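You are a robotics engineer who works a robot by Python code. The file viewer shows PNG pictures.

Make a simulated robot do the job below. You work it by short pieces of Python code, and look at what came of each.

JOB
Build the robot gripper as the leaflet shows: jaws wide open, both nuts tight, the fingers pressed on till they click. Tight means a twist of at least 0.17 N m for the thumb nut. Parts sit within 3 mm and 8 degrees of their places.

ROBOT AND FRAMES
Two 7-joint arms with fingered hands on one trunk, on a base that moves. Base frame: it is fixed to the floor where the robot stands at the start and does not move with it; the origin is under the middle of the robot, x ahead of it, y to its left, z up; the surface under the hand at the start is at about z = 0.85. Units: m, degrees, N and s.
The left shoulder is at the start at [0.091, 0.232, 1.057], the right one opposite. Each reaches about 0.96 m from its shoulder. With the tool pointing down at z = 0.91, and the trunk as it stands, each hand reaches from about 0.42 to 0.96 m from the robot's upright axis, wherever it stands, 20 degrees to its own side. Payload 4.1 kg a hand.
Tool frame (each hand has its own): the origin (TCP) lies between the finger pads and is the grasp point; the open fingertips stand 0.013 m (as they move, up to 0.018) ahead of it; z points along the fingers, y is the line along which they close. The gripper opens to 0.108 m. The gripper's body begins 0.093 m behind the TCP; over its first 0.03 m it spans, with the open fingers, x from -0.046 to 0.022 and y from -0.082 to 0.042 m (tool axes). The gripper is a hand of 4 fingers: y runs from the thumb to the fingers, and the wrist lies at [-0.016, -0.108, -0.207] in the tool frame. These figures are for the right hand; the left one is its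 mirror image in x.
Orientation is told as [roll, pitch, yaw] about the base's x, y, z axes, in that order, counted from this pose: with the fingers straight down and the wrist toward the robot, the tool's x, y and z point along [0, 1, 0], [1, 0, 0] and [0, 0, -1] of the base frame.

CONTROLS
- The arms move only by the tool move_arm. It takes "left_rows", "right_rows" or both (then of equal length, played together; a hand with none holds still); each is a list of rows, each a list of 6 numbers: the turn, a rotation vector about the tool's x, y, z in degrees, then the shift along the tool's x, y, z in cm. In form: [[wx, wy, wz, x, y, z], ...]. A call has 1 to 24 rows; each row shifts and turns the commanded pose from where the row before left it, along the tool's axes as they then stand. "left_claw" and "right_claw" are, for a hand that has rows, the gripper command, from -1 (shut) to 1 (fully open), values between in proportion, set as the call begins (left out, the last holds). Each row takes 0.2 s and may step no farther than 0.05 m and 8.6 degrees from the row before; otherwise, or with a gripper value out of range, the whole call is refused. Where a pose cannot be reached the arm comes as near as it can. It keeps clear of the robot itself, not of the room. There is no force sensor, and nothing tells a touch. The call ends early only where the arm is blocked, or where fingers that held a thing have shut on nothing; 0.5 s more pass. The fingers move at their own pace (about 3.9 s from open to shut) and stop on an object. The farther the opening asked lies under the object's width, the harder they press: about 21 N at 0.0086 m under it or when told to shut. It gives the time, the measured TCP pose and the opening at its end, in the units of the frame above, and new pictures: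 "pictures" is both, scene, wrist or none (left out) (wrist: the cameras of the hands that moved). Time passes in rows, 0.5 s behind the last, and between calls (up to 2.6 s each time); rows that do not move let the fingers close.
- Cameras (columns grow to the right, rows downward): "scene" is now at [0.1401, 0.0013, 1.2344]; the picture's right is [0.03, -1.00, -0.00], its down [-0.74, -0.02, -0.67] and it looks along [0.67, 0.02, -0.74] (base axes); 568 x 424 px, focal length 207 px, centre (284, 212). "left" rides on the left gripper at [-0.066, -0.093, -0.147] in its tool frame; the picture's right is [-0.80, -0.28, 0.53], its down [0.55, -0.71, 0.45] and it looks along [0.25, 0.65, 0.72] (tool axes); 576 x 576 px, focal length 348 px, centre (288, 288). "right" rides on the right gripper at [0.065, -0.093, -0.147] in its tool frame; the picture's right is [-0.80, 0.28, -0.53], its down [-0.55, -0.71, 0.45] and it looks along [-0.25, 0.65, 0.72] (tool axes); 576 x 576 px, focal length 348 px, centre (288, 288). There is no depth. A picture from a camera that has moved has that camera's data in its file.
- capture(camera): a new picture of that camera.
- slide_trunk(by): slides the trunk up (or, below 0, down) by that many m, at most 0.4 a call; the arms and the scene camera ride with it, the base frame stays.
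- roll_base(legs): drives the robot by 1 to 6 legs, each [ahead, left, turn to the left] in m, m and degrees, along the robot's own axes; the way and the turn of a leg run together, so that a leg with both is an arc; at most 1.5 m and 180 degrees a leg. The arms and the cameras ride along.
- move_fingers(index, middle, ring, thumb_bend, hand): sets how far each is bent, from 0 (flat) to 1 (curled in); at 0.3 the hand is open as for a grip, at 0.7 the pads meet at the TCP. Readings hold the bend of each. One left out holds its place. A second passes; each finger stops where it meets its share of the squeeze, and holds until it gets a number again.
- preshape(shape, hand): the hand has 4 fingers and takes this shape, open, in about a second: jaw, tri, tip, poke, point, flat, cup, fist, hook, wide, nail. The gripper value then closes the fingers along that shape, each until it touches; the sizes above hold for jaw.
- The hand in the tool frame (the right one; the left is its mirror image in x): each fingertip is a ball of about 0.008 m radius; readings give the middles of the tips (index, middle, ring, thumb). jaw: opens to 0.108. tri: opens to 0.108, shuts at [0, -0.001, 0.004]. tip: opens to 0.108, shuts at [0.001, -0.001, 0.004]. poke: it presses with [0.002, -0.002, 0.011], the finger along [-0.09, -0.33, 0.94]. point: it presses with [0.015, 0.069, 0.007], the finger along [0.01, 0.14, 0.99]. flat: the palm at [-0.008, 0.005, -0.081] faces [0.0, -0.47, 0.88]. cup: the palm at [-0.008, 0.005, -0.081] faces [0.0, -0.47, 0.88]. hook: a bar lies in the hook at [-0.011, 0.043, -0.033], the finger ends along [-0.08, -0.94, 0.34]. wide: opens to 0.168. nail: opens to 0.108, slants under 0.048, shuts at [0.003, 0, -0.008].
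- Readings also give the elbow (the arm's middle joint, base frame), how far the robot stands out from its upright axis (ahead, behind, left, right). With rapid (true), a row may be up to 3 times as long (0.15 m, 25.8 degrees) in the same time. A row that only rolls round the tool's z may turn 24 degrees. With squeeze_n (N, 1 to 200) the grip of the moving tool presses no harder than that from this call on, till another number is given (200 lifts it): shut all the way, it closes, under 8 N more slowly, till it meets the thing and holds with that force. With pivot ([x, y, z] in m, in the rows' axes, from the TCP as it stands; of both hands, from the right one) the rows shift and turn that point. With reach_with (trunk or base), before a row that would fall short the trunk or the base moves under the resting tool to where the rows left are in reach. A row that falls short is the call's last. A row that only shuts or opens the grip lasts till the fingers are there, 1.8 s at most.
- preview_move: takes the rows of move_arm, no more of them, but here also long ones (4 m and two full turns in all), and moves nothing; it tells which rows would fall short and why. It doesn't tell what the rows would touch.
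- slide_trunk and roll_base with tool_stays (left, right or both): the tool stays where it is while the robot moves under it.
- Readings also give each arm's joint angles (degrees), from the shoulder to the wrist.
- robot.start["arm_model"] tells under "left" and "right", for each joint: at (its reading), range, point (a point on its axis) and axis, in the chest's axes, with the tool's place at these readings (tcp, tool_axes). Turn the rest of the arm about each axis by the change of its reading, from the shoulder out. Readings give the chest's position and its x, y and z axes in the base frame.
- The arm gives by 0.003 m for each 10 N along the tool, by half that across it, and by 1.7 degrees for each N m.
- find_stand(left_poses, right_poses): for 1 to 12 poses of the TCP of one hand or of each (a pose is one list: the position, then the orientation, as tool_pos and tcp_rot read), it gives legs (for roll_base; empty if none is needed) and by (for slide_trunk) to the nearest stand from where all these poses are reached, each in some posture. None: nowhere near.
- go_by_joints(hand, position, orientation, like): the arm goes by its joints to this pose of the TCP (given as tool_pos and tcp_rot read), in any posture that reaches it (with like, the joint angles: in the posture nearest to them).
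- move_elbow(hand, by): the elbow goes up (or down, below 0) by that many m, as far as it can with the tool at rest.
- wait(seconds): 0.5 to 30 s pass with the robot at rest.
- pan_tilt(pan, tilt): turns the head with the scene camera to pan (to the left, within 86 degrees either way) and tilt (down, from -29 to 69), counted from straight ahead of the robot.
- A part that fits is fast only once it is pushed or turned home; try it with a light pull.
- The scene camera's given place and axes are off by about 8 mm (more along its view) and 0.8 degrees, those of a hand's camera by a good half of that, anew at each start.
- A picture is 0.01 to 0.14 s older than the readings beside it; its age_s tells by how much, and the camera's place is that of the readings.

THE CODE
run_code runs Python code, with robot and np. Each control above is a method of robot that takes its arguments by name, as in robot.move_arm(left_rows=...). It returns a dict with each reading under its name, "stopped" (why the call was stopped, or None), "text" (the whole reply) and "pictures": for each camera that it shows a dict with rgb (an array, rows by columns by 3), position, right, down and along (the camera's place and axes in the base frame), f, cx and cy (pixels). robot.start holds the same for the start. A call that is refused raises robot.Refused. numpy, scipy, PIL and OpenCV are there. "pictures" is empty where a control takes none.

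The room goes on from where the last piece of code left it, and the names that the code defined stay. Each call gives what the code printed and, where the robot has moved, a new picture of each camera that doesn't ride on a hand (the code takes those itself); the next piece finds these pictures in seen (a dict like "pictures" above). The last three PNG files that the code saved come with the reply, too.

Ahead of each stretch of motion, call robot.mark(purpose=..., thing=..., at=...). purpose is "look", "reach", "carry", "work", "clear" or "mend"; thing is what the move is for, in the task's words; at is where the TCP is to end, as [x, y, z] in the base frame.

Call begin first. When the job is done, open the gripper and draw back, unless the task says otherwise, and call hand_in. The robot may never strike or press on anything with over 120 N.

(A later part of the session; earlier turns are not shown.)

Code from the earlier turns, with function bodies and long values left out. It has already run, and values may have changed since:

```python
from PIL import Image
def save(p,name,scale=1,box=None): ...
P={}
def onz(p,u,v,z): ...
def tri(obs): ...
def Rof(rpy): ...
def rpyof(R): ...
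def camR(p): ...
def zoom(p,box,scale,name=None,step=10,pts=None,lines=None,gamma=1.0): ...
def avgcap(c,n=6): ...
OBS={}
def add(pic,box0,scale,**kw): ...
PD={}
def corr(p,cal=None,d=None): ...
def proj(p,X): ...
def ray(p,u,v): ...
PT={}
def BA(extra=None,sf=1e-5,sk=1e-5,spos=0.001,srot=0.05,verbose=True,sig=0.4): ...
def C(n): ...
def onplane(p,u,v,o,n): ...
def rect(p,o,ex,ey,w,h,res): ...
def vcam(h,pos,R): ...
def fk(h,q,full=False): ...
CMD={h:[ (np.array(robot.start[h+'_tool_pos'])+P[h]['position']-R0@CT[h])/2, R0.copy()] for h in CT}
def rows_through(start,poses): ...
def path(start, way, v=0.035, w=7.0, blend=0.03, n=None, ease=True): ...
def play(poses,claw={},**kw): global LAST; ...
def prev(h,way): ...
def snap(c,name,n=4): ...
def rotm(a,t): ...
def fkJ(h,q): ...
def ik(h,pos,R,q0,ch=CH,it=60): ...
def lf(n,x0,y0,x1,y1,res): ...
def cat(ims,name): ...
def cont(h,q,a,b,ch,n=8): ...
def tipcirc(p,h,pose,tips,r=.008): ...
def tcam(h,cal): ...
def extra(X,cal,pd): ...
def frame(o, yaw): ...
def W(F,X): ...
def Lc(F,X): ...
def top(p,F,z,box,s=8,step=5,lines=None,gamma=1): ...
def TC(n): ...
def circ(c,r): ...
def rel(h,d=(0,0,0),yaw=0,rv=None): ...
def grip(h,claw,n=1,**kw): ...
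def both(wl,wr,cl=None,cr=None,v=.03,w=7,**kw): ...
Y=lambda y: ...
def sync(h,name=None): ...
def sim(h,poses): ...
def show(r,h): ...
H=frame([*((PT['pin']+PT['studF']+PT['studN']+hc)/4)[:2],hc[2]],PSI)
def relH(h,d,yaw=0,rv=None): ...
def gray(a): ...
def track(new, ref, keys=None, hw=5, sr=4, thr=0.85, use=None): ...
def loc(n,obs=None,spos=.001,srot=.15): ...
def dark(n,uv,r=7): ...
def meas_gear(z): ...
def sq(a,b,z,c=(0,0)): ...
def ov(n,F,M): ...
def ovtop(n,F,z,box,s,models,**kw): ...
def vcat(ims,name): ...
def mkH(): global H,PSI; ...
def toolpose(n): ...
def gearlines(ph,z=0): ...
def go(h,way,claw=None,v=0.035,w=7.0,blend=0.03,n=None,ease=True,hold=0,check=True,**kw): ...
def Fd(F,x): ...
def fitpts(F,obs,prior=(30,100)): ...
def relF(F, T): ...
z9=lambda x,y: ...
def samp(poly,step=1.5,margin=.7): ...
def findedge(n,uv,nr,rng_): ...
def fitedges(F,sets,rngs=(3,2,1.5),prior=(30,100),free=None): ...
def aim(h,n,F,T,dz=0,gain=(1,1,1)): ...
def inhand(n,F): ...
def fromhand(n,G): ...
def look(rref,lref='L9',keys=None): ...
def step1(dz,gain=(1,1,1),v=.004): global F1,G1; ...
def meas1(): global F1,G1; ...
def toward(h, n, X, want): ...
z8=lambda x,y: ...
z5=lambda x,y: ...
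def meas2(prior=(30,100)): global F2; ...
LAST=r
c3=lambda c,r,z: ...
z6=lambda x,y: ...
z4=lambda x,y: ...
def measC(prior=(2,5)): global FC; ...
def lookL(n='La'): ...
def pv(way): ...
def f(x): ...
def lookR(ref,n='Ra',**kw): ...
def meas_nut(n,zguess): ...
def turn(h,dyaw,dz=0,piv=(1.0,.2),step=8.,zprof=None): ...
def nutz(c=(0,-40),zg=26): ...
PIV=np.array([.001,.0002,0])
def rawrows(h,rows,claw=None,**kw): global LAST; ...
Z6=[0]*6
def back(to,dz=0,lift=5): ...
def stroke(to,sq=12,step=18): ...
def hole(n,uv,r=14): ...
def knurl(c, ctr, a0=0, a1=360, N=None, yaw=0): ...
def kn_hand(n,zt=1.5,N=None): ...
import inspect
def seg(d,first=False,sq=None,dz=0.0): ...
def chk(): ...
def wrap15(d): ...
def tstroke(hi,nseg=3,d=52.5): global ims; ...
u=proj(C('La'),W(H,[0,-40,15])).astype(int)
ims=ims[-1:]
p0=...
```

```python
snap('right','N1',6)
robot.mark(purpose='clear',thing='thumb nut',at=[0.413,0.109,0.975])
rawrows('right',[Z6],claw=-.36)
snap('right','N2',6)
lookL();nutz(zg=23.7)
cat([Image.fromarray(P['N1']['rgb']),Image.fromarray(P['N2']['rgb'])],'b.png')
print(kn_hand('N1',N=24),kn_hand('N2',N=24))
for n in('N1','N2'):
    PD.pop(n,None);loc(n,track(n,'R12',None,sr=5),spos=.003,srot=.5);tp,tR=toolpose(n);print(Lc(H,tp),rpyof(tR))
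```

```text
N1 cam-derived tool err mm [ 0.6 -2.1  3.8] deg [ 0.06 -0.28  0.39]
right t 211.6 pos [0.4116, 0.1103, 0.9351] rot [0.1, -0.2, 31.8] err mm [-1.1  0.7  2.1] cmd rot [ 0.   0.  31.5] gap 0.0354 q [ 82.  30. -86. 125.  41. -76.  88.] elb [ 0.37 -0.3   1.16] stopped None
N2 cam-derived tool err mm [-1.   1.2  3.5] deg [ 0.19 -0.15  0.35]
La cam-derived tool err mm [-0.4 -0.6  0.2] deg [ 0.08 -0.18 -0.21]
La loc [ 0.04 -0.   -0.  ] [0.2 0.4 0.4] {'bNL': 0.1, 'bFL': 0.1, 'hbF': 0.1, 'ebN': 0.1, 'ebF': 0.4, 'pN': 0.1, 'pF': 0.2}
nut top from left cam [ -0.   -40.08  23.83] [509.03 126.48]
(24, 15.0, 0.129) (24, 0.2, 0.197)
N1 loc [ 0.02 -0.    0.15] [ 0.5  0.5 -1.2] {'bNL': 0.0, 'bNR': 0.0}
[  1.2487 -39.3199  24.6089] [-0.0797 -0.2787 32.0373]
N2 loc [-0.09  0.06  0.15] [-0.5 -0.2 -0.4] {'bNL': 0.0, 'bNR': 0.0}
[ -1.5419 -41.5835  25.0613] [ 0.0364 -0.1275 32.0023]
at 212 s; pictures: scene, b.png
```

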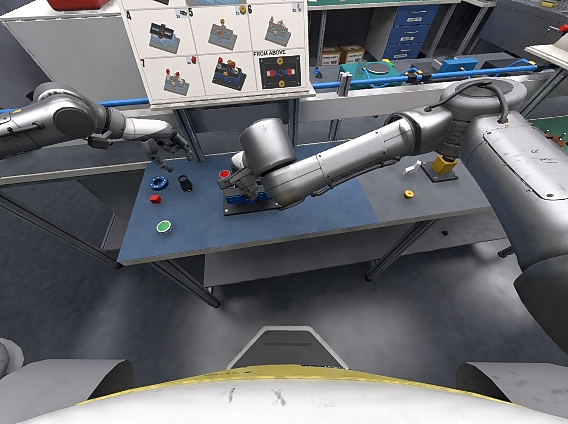

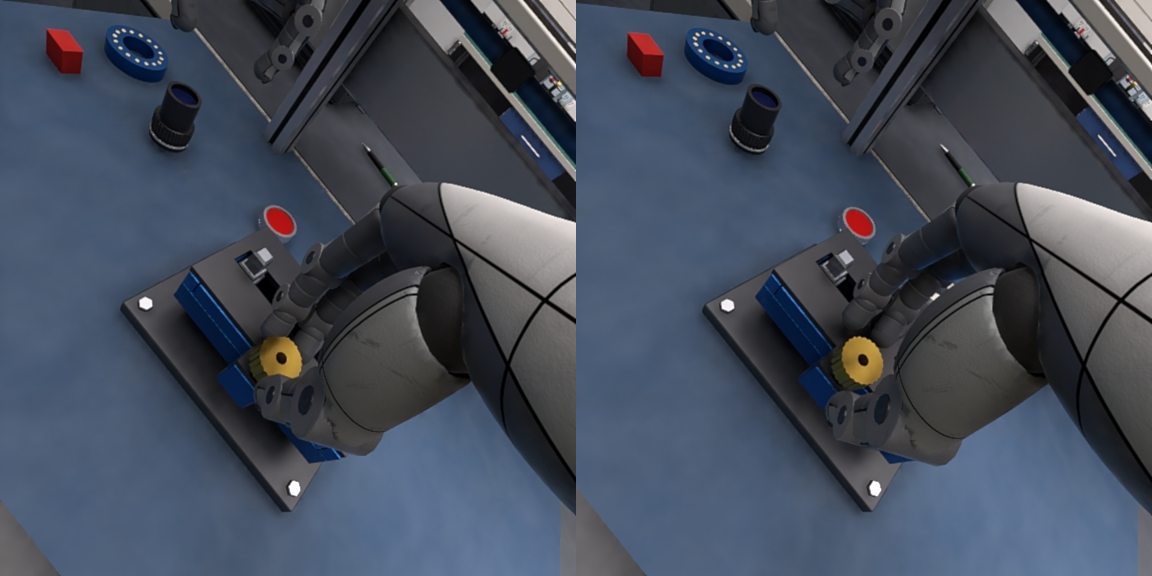

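```python
robot.mark(purpose='work',thing='thumb nut',at=[0.413,0.110,0.931])
back(120,dz=-2.5)
rawrows('right',[Z6,Z6,Z6],claw=-1,squeeze_n=200)
ims=[];p0=chk()
for i in range(4):
    seg(10);p=chk();lag=(p-p0+2.5)%15-2.5;p0=p;print('   lag',round(lag,1))
    if lag>8.5 and i>=1: break
cat(ims,'a.png')
```

```text
right t 213.7 pos [0.414, 0.1112, 0.9323] rot [-0.3, 0.0, 120.3] err mm [0.7 0.3 1.8] cmd rot [  0.   0. 120.] gap 0.031 q [ 88.  32. -80. 102. 115. -53. -42.] elb [ 0.37 -0.3   1.21] stopped None
right t 215.8 pos [0.4152, 0.1116, 0.931] rot [-0.2, 0.0, 120.2] err mm [1.9 0.7 0.5] cmd rot [  0.   0. 120.] gap 0.0144 q [ 88.  32. -80. 102. 115. -53. -42.] elb [ 0.37 -0.3   1.21] stopped None
Ra cam-derived tool err mm [1.  0.6 1.7] deg [ 0.03 -0.26  0.22]
  knurl (24, 1.7, 0.136) [[9.8, 17.2, 5.4], [-8.3, 12.2, 4.2], [-0.3, -16.7, 3.2]]
right t 216.5 pos [0.4152, 0.1111, 0.9308] rot [-0.1, -0.3, 110.7] err mm [1.8 0.4 0.3] cmd rot [  0.   0. 110.] gap 0.0142 q [ 90.  34. -83. 107. 109. -45. -29.] elb [ 0.37 -0.31  1.22] stopped None
Ra cam-derived tool err mm [2.2 0.1 2.2] deg [ 0.34 -0.11  0.73]
  knurl (24, 10.6, 0.112) [[10.0, 15.0, 4.2], [-8.3, 12.2, 4.2], [0.1, -17.9, 2.8]]
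   lag 8.9
right t 217.2 pos [0.4138, 0.1092, 0.931] rot [-0.2, 0.4, 100.4] err mm [ 0.4 -1.3  0.5] cmd rot [  0.   0. 100.] gap 0.0141 q [ 93.  36. -89. 111.  99. -37. -11.] elb [ 0.37 -0.32  1.24] stopped None
Ra cam-derived tool err mm [0.  0.2 2.3] deg [-0.23 -0.33  0.48]
  knurl (24, 5.3, 0.15) [[10.0, 13.8, 3.8], [-9.3, 13.1, 4.0], [0.1, -17.9, 2.8]]
   lag 9.7
at 217 s; pictures: scene, a.png
```

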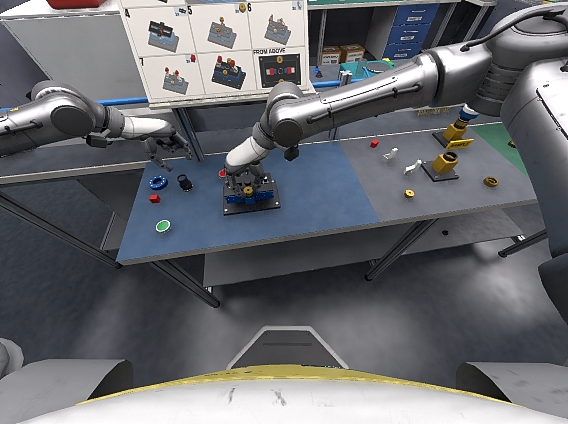

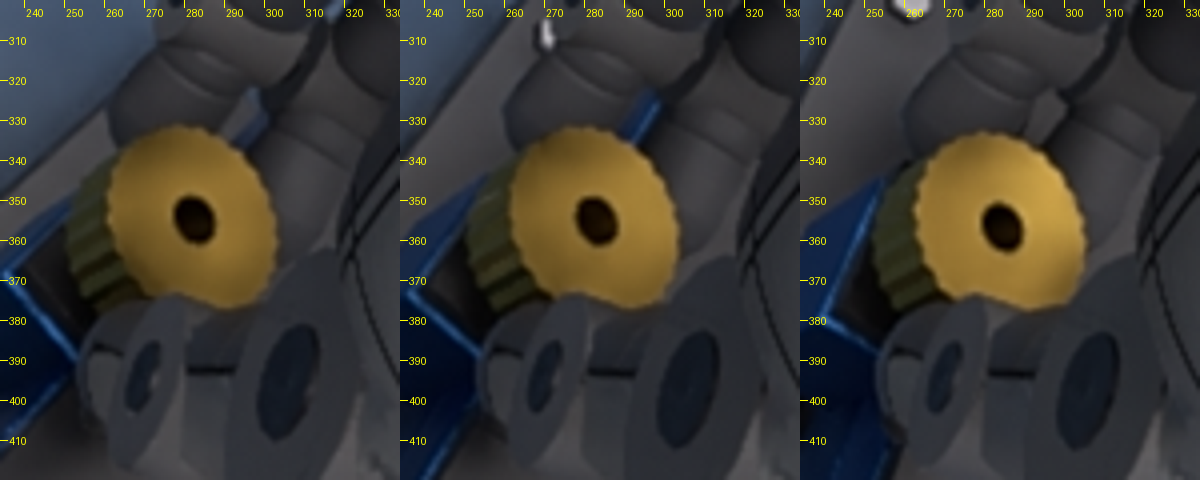

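```python
robot.mark(purpose='clear',thing='thumb nut',at=[0.413,0.110,0.97])
rawrows('right',[Z6],claw=-.25)
nb=PT['nutB'];print(nb)
robot.mark(purpose='reach',thing='second thumb nut',at=[float(x) for x in nb])
p=CMD['right'][0]
go('right',[(p+[0,0,.045],Y(100)),(np.array([nb[0],nb[1]+.03,.965]),Y(100)),(nb+[0,0,.032],Y(100))],v=.042,hold=1)
snap('right','R15')
cat([Image.fromarray(P['R15']['rgb']),zoom(P['R15'],(224,260,344,400),5,pts=[proj(C('R15'),nb)])],'a.png')
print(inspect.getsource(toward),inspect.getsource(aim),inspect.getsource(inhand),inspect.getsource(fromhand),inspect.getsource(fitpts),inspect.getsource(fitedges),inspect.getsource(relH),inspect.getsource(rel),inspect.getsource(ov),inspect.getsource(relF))
```

```text
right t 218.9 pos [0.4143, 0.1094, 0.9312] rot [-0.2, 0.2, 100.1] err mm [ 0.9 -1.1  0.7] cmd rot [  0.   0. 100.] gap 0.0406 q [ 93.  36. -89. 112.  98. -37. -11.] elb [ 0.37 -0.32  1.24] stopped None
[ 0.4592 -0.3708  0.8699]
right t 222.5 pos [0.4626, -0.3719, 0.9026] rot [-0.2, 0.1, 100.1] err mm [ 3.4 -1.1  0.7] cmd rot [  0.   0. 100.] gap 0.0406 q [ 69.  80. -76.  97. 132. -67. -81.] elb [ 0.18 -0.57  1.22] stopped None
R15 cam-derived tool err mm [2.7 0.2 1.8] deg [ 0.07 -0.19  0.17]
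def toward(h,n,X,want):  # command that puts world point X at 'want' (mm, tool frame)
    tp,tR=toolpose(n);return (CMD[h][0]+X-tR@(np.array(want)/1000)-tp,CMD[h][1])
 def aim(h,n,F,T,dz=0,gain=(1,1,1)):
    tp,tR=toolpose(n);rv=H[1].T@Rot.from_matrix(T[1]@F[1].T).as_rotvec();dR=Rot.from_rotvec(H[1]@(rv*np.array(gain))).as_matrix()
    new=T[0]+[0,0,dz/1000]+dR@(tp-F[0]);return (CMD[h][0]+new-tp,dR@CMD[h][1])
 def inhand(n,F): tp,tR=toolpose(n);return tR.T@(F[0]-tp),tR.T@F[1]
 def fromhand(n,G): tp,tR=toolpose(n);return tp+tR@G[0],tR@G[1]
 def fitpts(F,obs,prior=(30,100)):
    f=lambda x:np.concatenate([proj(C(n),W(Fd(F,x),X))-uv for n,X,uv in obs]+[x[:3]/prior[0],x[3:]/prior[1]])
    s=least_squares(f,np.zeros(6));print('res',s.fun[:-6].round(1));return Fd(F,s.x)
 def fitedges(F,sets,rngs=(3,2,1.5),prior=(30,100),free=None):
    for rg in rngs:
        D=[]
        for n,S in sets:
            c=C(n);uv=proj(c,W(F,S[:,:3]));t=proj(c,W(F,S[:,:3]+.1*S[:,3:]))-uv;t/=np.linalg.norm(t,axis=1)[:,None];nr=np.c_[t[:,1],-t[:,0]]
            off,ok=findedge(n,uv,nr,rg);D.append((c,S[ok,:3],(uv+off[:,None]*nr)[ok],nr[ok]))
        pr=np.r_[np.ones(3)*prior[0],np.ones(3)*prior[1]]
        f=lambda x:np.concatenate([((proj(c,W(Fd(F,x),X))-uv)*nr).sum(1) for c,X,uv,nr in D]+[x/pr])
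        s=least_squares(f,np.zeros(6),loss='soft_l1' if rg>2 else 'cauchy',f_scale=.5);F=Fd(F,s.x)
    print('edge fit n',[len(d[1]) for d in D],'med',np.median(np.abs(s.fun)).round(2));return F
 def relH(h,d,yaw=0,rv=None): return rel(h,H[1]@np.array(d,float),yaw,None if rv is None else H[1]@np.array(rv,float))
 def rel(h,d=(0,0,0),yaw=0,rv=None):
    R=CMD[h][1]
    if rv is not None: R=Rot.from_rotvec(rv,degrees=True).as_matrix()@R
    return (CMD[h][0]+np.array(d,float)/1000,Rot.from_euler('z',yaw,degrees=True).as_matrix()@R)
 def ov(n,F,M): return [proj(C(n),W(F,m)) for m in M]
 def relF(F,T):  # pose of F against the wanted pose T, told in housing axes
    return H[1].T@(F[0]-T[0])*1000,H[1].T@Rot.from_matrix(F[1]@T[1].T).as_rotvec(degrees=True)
at 222 s; pictures: scene, a.png
```

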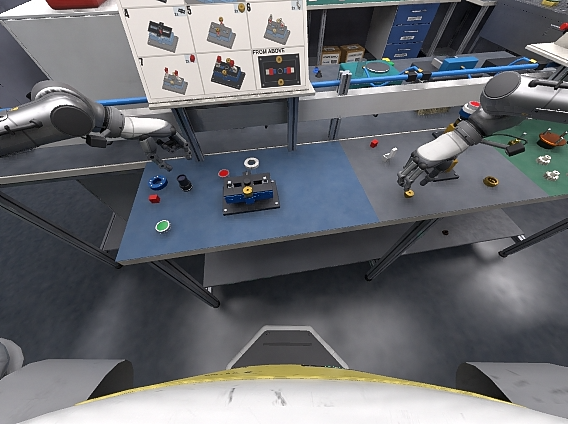

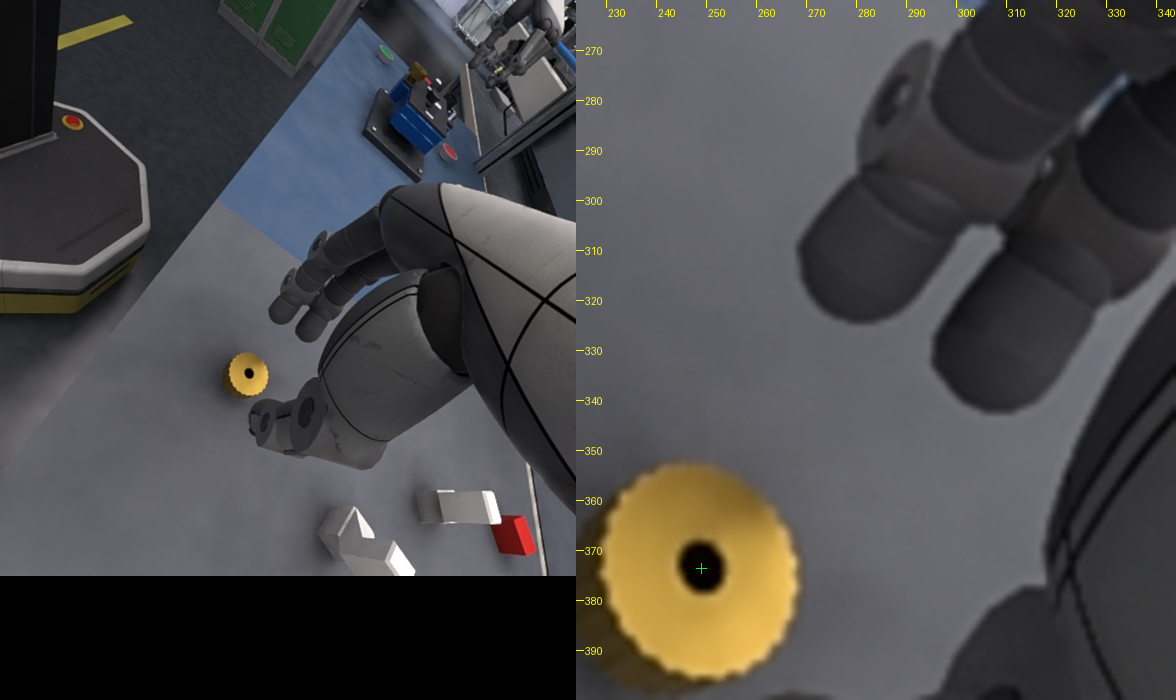

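```python
u=hole('R15',proj(C('R15'),nb));X=onz(C('R15'),*u,nb[2]);print((X-nb)*1000)
t=toward('right','R15',X,(0,-.8,-1));t0=X-Y(100)@np.array([0,-.8,-1])/1000;print((t[0]-t0)*1000)
go('right',[((t[0]+t0)/2,Y(100))],v=.015)
snap('right','R16')
u=hole('R16',proj(C('R16'),nb));X=onz(C('R16'),*u,nb[2]);tp,tR=toolpose('R16');print(tR.T@(X-tp)*1000)
cat([Image.fromarray(P['R16']['rgb']),zoom(P['R16'],(224,290,344,430),5,pts=[proj(C('R16'),nb)])],'a.png')
```

```text
[-0.1572  0.2086  0.    ]
[-2.7167 -0.2374 -1.7838]
right t 223.6 pos [0.4608, -0.3709, 0.8684] rot [0.0, 0.0, 100.2] err mm [ 3.2 -1.   0.4] cmd rot [  0.   0. 100.] gap 0.0406 q [ 67.  78. -78.  96. 131. -64. -83.] elb [ 0.19 -0.56  1.21] stopped None
R16 cam-derived tool err mm [ 2.5 -0.6  2.6] deg [ 0.03 -0.13  0.16]
[1.5607 0.3234 0.6703]
at 224 s; pictures: scene, a.png
```

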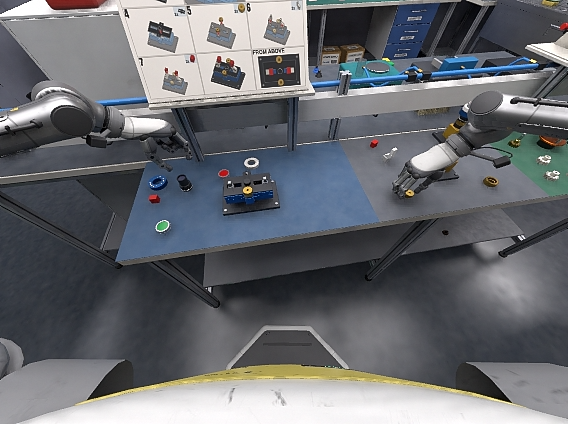

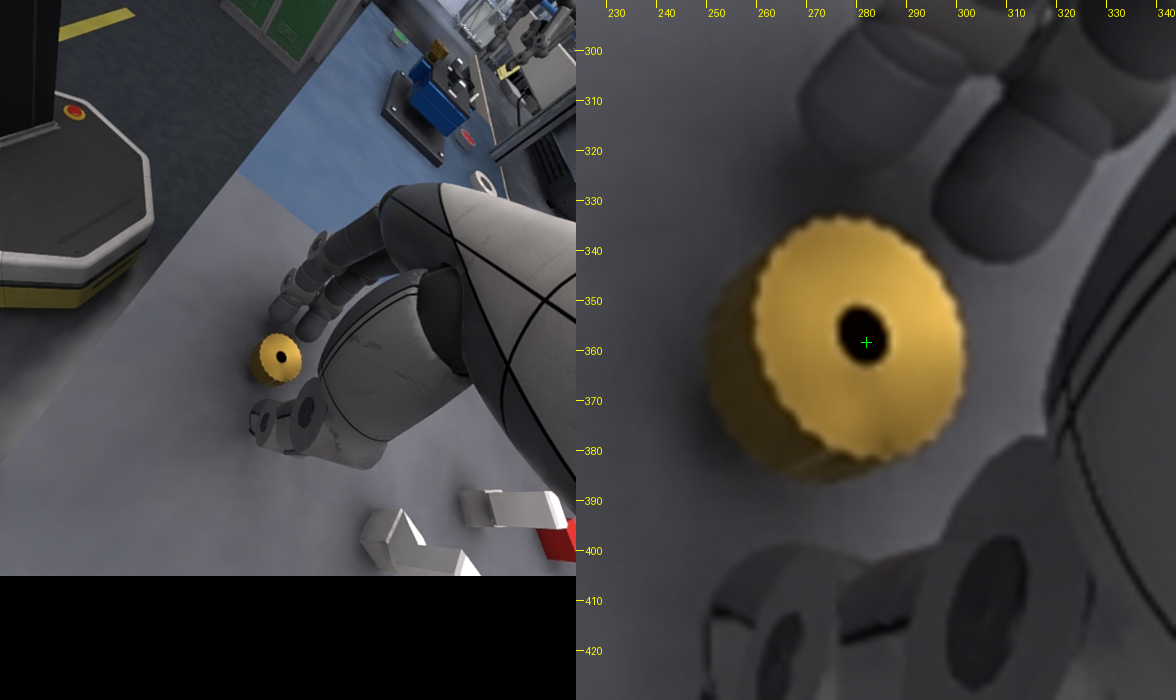

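```python
go('right',[rel('right',(-1.2,.3,-1.2))],n=1)
grip('right',-1,1,squeeze_n=12)
snap('right','R17');print(hole('R17',(283,357)))
T=W(H,[0,40,41])-Y(126)@PIV
robot.mark(purpose='carry',thing='second thumb nut',at=[float(x) for x in W(H,[0,40,28])])
p=CMD['right'][0]
go('right',[(np.array([p[0],p[1]+.01,.965]),Y(100)),(np.array([T[0],T[1]-.015,.978]),Y(126)),(T,Y(126))],v=.04,hold=2)
lookL();lookR('R14');g=meas_nut('Ra',41)
cat([Image.fromarray(P['La']['rgb']),Image.fromarray(P['Ra']['rgb'])],'a.png')
```

```text
right t 224.2 pos [0.4591, -0.3702, 0.8671] rot [-0.1, 0.1, 100.2] err mm [ 2.7 -0.6  0.3] cmd rot [  0.   0. 100.] gap 0.0406 q [ 67.  79. -78.  97. 131. -64. -83.] elb [ 0.19 -0.57  1.21] stopped None
right t 226.1 pos [0.4592, -0.3702, 0.8672] rot [-0.1, 0.0, 100.2] err mm [ 2.8 -0.6  0.4] cmd rot [  0.   0. 100.] gap 0.0165 q [ 67.  79. -78.  97. 131. -64. -83.] elb [ 0.19 -0.57  1.21] stopped None
tips [[10.1, 14.9, 4.9], [-9.8, 14.6, 4.0], [-26.4, -8.0, -65.6], [-1.0, -18.3, 3.0]] [0.64, 0.65, 0.98, 0.63]
R17 cam-derived tool err mm [ 2.5 -0.2  1.9] deg [-0.01 -0.15  0.17]
(np.float64(284.24303223640027), np.float64(357.52191067830756))
right t 230.6 pos [0.493, 0.1265, 0.9544] rot [-0.2, -0.2, 126.5] err mm [0.3 3.  2.4] cmd rot [  0.   0. 126.] gap 0.017 q [ 90.  23. -75.  77. 124. -68. -62.] elb [ 0.38 -0.24  1.21] stopped None
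La cam-derived tool err mm [1.  0.6 0.7] deg [ 0.05 -0.19 -0.32]
La loc [-0.05  0.04  0.  ] [-0.2 -0.1  0.2] {'bNL': 0.0, 'bFL': 0.1, 'hbF': 0.4, 'ebN': 0.0, 'pN': 0.1, 'pF': 0.2}
Ra cam-derived tool err mm [-0.3  1.3  2.4] deg [0.24 0.05 0.47]
Ra loc [ 0.15 -0.25  0.55] [ 0.5 -0.4 -0. ] {'bNR': 0.7, 'keNR': 0.8}
nut top [-8.09 42.03 36.26] [array([1. , 0.9]), array([ 1. , -0.2])] in tool [-3.78  5.32  7.47] [284.44 357.42] [383.49 153.56] tcp [-1.58 41.07 43.69]
at 231 s; pictures: scene, a.png
```

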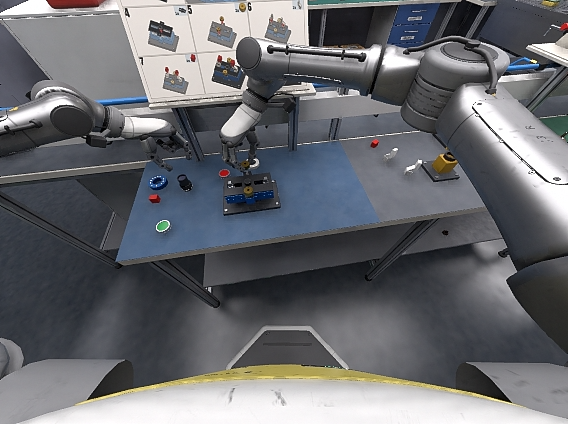

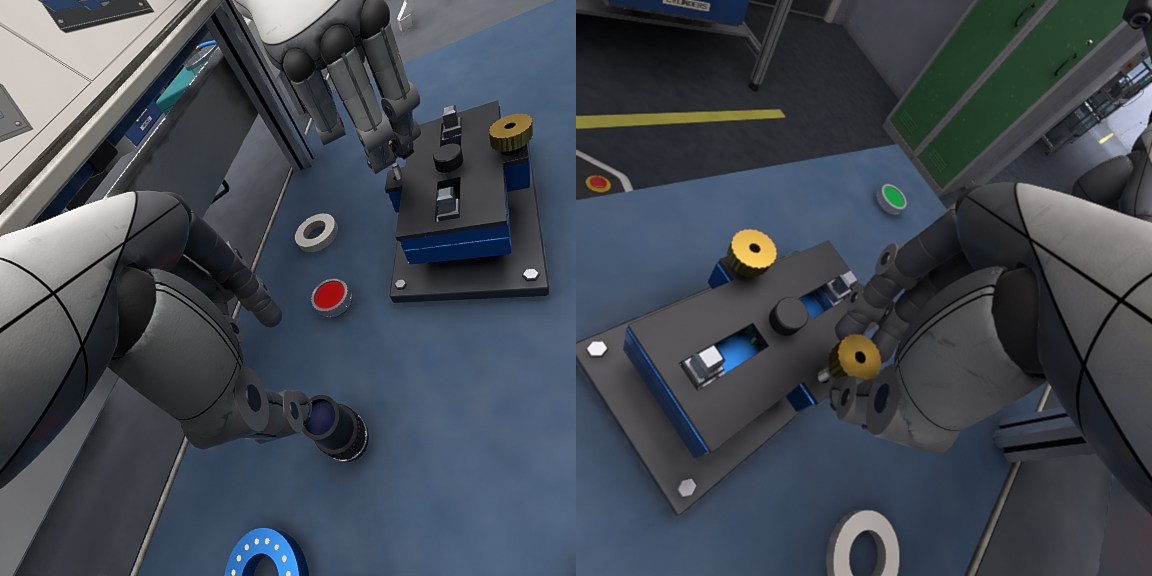

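```python
P['R18']=P['Ra'];PD.pop('R18',None)
o=track('R18','R14',None,sr=5,thr=.75);o2=track('R18','R10',['bNR','bFR','bNL','bFL'],sr=5,thr=.75);print(o,o2)
PT['nA']=W(H,[0,-40.05,23.8]);o3={**o,**o2,'nA':hole('R18',proj(C('R18'),PT['nA']))}
loc('R18',o3,spos=.0015)
tp,tR=toolpose('R18');print(Lc(H,tp),rpyof(tR))
u=hole('R18',(284,357));Xn=onz(C('R18'),*u,tp[2]+.001);print('nut top',Lc(H,Xn))
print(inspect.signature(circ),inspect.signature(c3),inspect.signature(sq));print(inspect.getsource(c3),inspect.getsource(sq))
def cz(x,y,z,r): a=np.linspace(0,2*np.pi,49);return np.c_[x+r*np.cos(a),y+r*np.sin(a),z+0*a]
g=Lc(H,Xn)
M=[cz(0,40,16.8,3),cz(0,40,4.7,3),cz(*g,12.2),cz(g[0],g[1],g[2]-11.5,12.2),cz(g[0],g[1],g[2]-19,7),cz(0,0,17,9.5)]
cat([zoom(P['R18'],(180,290,320,420),6,lines=ov('R18',H,M),gamma=.7),zoom(P['La'],(360,115,440,205),9,lines=ov('La',H,M),gamma=.7)],'a.png')
cat([zoom(P['R18'],(180,290,320,420),6,gamma=.7),zoom(P['La'],(360,115,440,205),9,gamma=.7)],'b.png')
```

```text
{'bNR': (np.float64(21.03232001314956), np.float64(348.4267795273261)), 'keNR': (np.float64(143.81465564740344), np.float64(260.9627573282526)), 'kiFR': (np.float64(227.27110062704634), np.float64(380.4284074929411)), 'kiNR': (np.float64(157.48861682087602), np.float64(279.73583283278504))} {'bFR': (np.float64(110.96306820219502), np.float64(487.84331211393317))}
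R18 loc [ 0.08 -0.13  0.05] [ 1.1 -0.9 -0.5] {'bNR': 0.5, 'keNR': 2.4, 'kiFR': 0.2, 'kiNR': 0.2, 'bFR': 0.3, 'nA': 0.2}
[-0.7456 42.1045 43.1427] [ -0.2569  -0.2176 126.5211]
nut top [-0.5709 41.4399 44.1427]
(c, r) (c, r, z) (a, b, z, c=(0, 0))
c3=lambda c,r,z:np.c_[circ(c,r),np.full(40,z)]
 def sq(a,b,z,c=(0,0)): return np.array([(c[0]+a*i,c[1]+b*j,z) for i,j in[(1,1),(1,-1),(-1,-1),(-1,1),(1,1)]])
at 231 s; pictures: a.png, b.png
```

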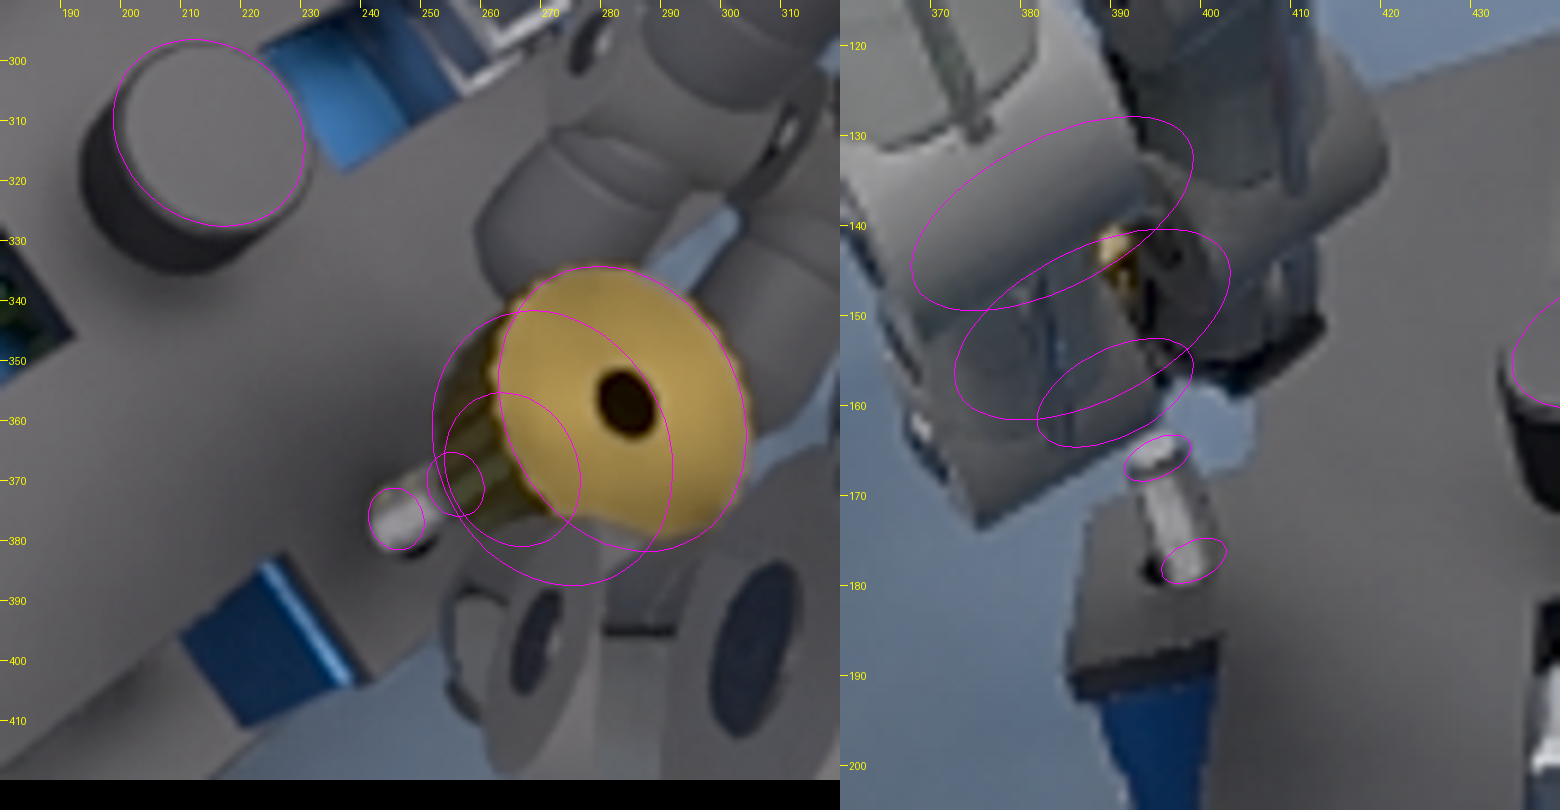

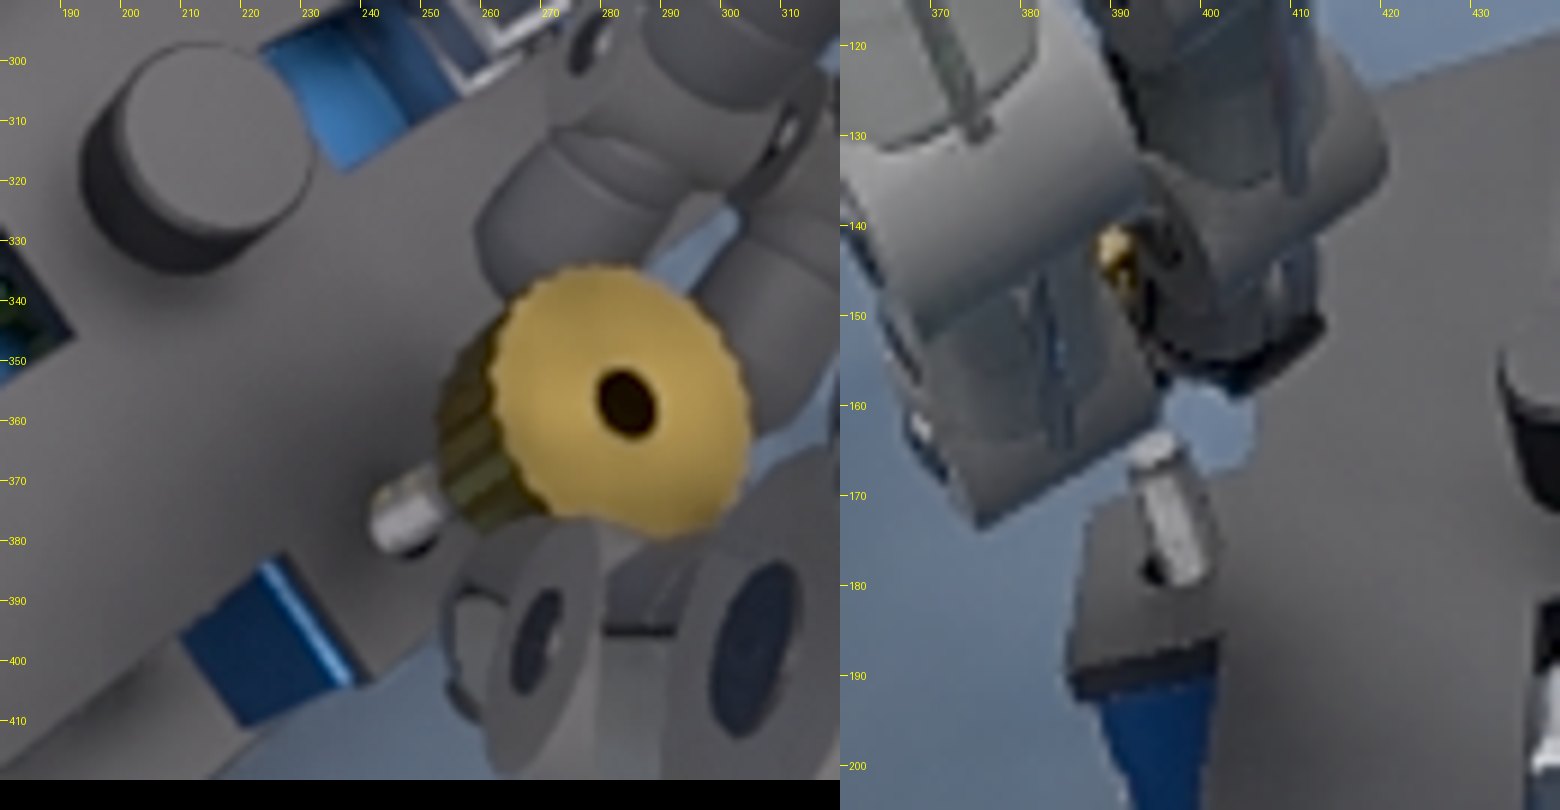

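```python
for k,uv in o3.items():
    if k!='keNR': OBS[('R18',k)]=uv
def nutR(ref='R18',zt=1.0):
    lookR(ref,thr=.8);tp,tR=toolpose('Ra');u=hole('Ra',(284,357));g=Lc(H,onz(C('Ra'),*u,tp[2]+zt/1000));print('tcp',Lc(H,tp).round(2),'nut',g.round(2),np.round(u,2));return g
go('right',[relH('right',(.45,-1.0,-6))],v=.004)
g=nutR();lookL()
M=[cz(0,40,16.8,3),cz(0,40,4.7,3),cz(*g,12.2),cz(g[0],g[1],g[2]-11.5,12.2),cz(g[0],g[1],g[2]-19,7),cz(0,0,17,9.5)]
cat([zoom(P['Ra'],(180,290,320,420),6,lines=ov('Ra',H,M),gamma=.7),zoom(P['La'],(360,115,440,205),9,lines=ov('La',H,M),gamma=.7)],'a.png')
```

```text
right t 231.8 pos [0.4926, 0.1249, 0.9471] rot [-0.2, -0.2, 126.5] err mm [0.8 2.  1.1] cmd rot [  0.   0. 126.] gap 0.017 q [ 90.  23. -75.  77. 124. -68. -62.] elb [ 0.38 -0.24  1.2 ] stopped None
Ra cam-derived tool err mm [0.6 2.3 2.4] deg [0.35 0.01 0.36]
Ra loc [-0.03 -0.16  0.08] [ 0.1 -1.7  0. ] {'bNR': 0.2, 'kiFR': 0.4, 'kiNR': 0.0, 'bFR': 0.3, 'nA': 0.1}
tcp [-0.23 40.97 37.3 ] nut [-0.05 40.3  38.3 ] [284.43 357.43]
La cam-derived tool err mm [1.  0.6 0.7] deg [ 0.05 -0.19 -0.33]
La loc [-0.05  0.04 -0.  ] [-0.2 -0.1  0.3] {'bNL': 0.0, 'bFL': 0.1, 'hbF': 0.4, 'ebN': 0.0, 'pN': 0.0, 'pF': 0.2}
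at 232 s; pictures: scene, a.png
```

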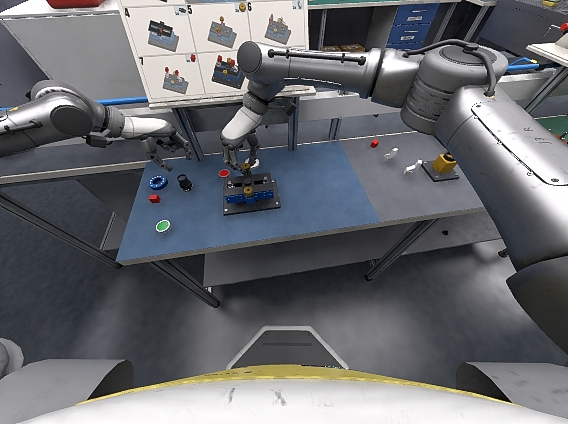

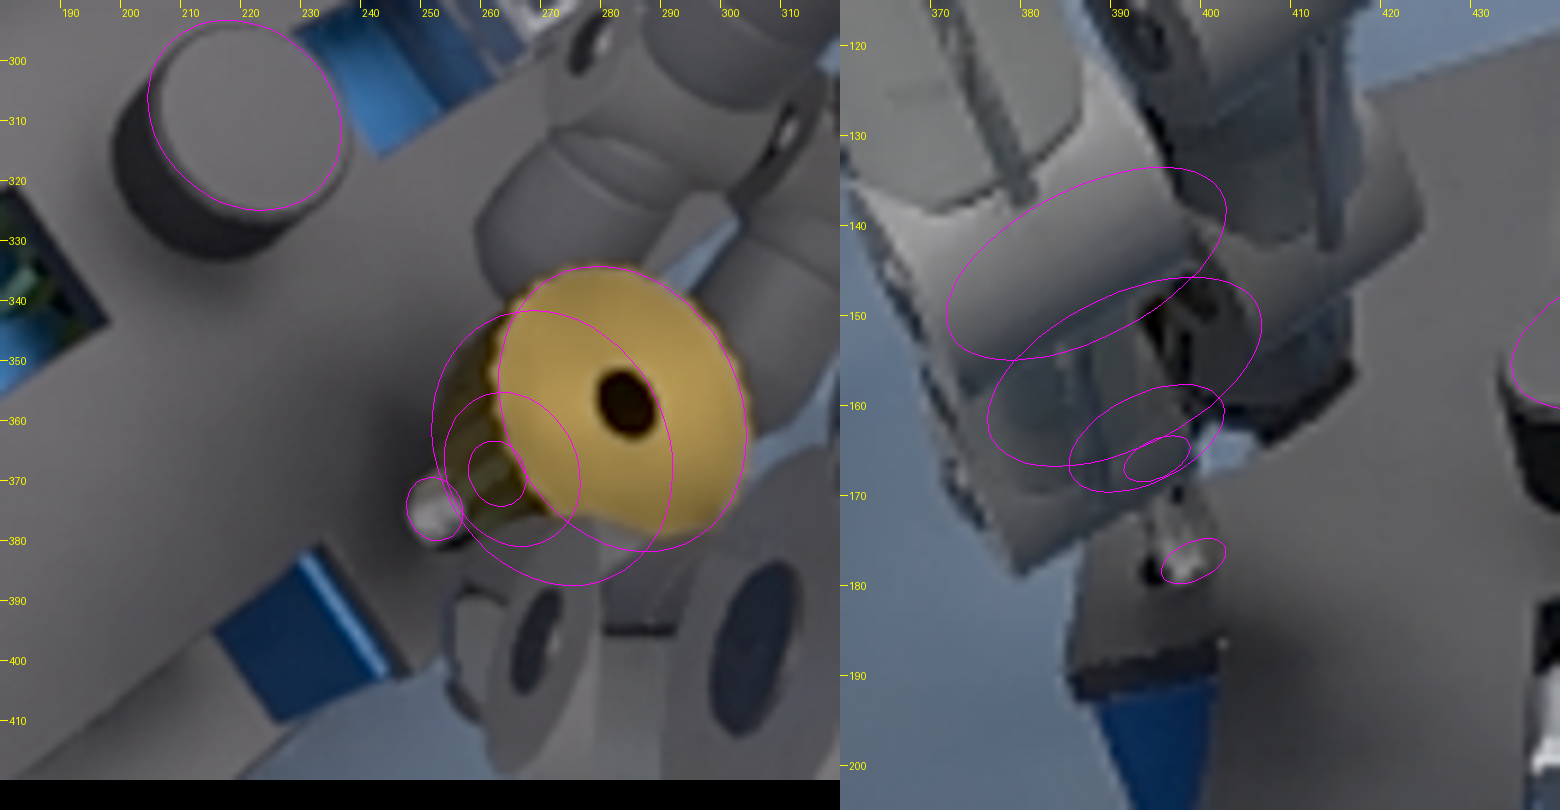

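```python
go('right',[relH('right',(0,0,-5.5))],v=.003)
g=nutR()
if g[2]<33.5 and np.linalg.norm(np.array(hole('Ra',(284,357)))-(284.43,357.43))<1.2:
    go('right',[relH('right',(0,0,27.4-g[2]))],v=.003);g=nutR()
d=126+25;n=8
print(robot.preview_move(right_rows=[[0,0,d/n,0,0,0]]*n)['text'])
print(LAST["right joints allow a turn about the tool's z of"], [j['range'] for j in robot.start['arm_model']['right']['joints']] if 'joints' in robot.start['arm_model']['right'] else robot.start['arm_model']['right'])
```

```text
right t 233.1 pos [0.4933, 0.123, 0.9409] rot [-0.2, -0.2, 126.5] err mm [1.5 0.1 0.4] cmd rot [  0.   0. 126.] gap 0.0152 q [ 90.  23. -76.  77. 124. -67. -63.] elb [ 0.38 -0.24  1.2 ] stopped None
Ra cam-derived tool err mm [-1.6  0.7  2.7] deg [0.19 0.01 0.47]
Ra loc [ 0.04 -0.17  0.  ] [ 1.8 -0.7 -1. ] {'bNR': 0.3, 'kiFR': 0.0, 'kiNR': 0.2, 'bFR': 0.1, 'nA': 0.1}
tcp [ 0.22 40.7  31.26] nut [ 0.64 39.92 32.26] [284.   357.48]
right t 234.2 pos [0.4926, 0.1243, 0.9369] rot [-0.2, -0.2, 126.5] err mm [0.8 1.4 1.2] cmd rot [  0.   0. 126.] gap 0.0152 q [ 89.  23. -76.  76. 124. -67. -63.] elb [ 0.38 -0.24  1.2 ] stopped None
Ra cam-derived tool err mm [0.9 0.  1.9] deg [0.19 0.05 0.37]
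Ra loc [ 0.06 -0.17  0.09] [-0.4  0.4  0.3] {'bNR': 0.2, 'kiFR': 0.3, 'kiNR': 0.2, 'bFR': 0.3, 'nA': 0.1}
tcp [-0.21 40.85 26.91] nut [-0.02 40.12 27.91] [284.34 357.35]
every row is in reach
right fingertips at the last pose, as now bent (base frame): [[0.511, 0.126, 0.931], [0.501, 0.108, 0.932], [0.478, 0.1, 1.007], [0.476, 0.13, 0.933]]
[40.0, -80.0] {'at': [-5.4, 127.19, 28.29, 80.89, -58.57, 76.06, -172.2], 'range': [[-66.0, 170.0], [-23.0, 147.0], [-147.0, 147.0], [2.0, 144.0], [-164.0, 164.0], [-115.0, 115.0], [-172.0, 172.0]], 'point': [[0.0666, -0.1645, 0.0007], [0.0646, -0.238, 0.0009], [0.0681, -0.3295, 0.0703], [0.1051, -0.5347, 0.2416], [0.1977, -0.5468, 0.3002], [0.3951, -0.4526, 0.3825], [0.4284, -0.4526, 0.3388]], 'axis': [[-0.001, -0.955, 0.2966], [-0.9958, 0.0279, 0.0867], [0.0302, -0.7964, 0.604], [-0.3963, 0.5452, 0.7387], [0.9108, 0.1323, 0.391], [-0.1081, 0.9907, -0.0832], [0.6061, -0.0006, -0.7954]], 'slides': [False, False, False, False, False, False, False], 'tcp': [0.5044, -0.4365, 0.1762], 'tool_axes': [[-0.0002, 1.0, -0.0009], [1.0, 0.0002, 0.0054], [0.0054, -0.0009, -1.0]]}
at 234 s; pictures: scene
```

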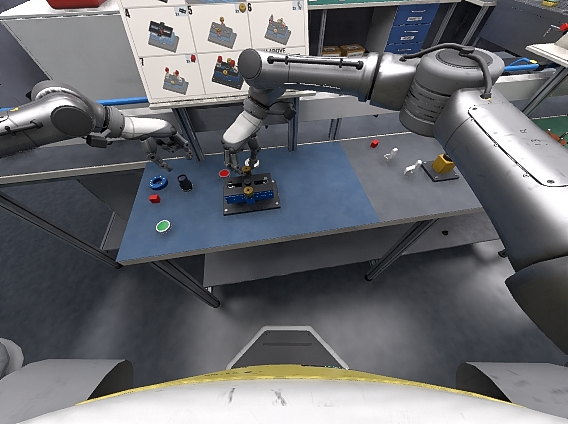

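```python
robot.mark(purpose='work',thing='second thumb nut',at=[float(x) for x in W(H,[0,40,23])])
d=141;n=8
rawrows('right',[[0,0,8,0,0,.03]]+[[0,0,(d-16)/n,0,0,.004]]*n+[[0,0,8,0,0,.01]])
lookL();snap('right','Ra');nutz((0,40),28);print(kn_hand('Ra',N=24),LAST['right_fingertips'])
cat([Image.fromarray(P['La']['rgb']),Image.fromarray(P['Ra']['rgb'])],'a.png')
cat([zoom(P['Ra'],(200,290,340,440),5,gamma=.7),zoom(P['La'],(350,105,470,205),8,gamma=.7)],'b.png')
```

```text
right t 236.8 pos [0.4906, 0.1209, 0.9355] rot [0.6, -0.1, -14.7] err mm [ 0.2 -0.7  0.5] cmd rot [  0.   0. -15.] gap 0.0163 q [ 99.  19. -96. 106.  61. -86. 127.] elb [ 0.37 -0.2   1.25] stopped None
La cam-derived tool err mm [1.  0.4 0.8] deg [ 0.07 -0.2  -0.34]
La loc [-0.03  0.05  0.03] [-0.3 -0.5  0. ] {'bNL': 0.1, 'bFL': 0.1, 'hbF': 0.1, 'ebN': 0.1, 'pN': 0.3, 'pF': 0.0}
Ra cam-derived tool err mm [ 0.3 -1.3  3.3] deg [ 0.33 -0.2   0.36]
nut top from left cam [ 0.   39.86 28.25] [390.94 154.58]
(24, 4.2, 0.125) [[0.0101, 0.014, 0.0038], [-0.0104, 0.0133, 0.0038], [-0.0269, -0.0038, -0.0708], [-0.0009, -0.0178, 0.003]]
at 237 s; pictures: scene, a.png, b.png
```

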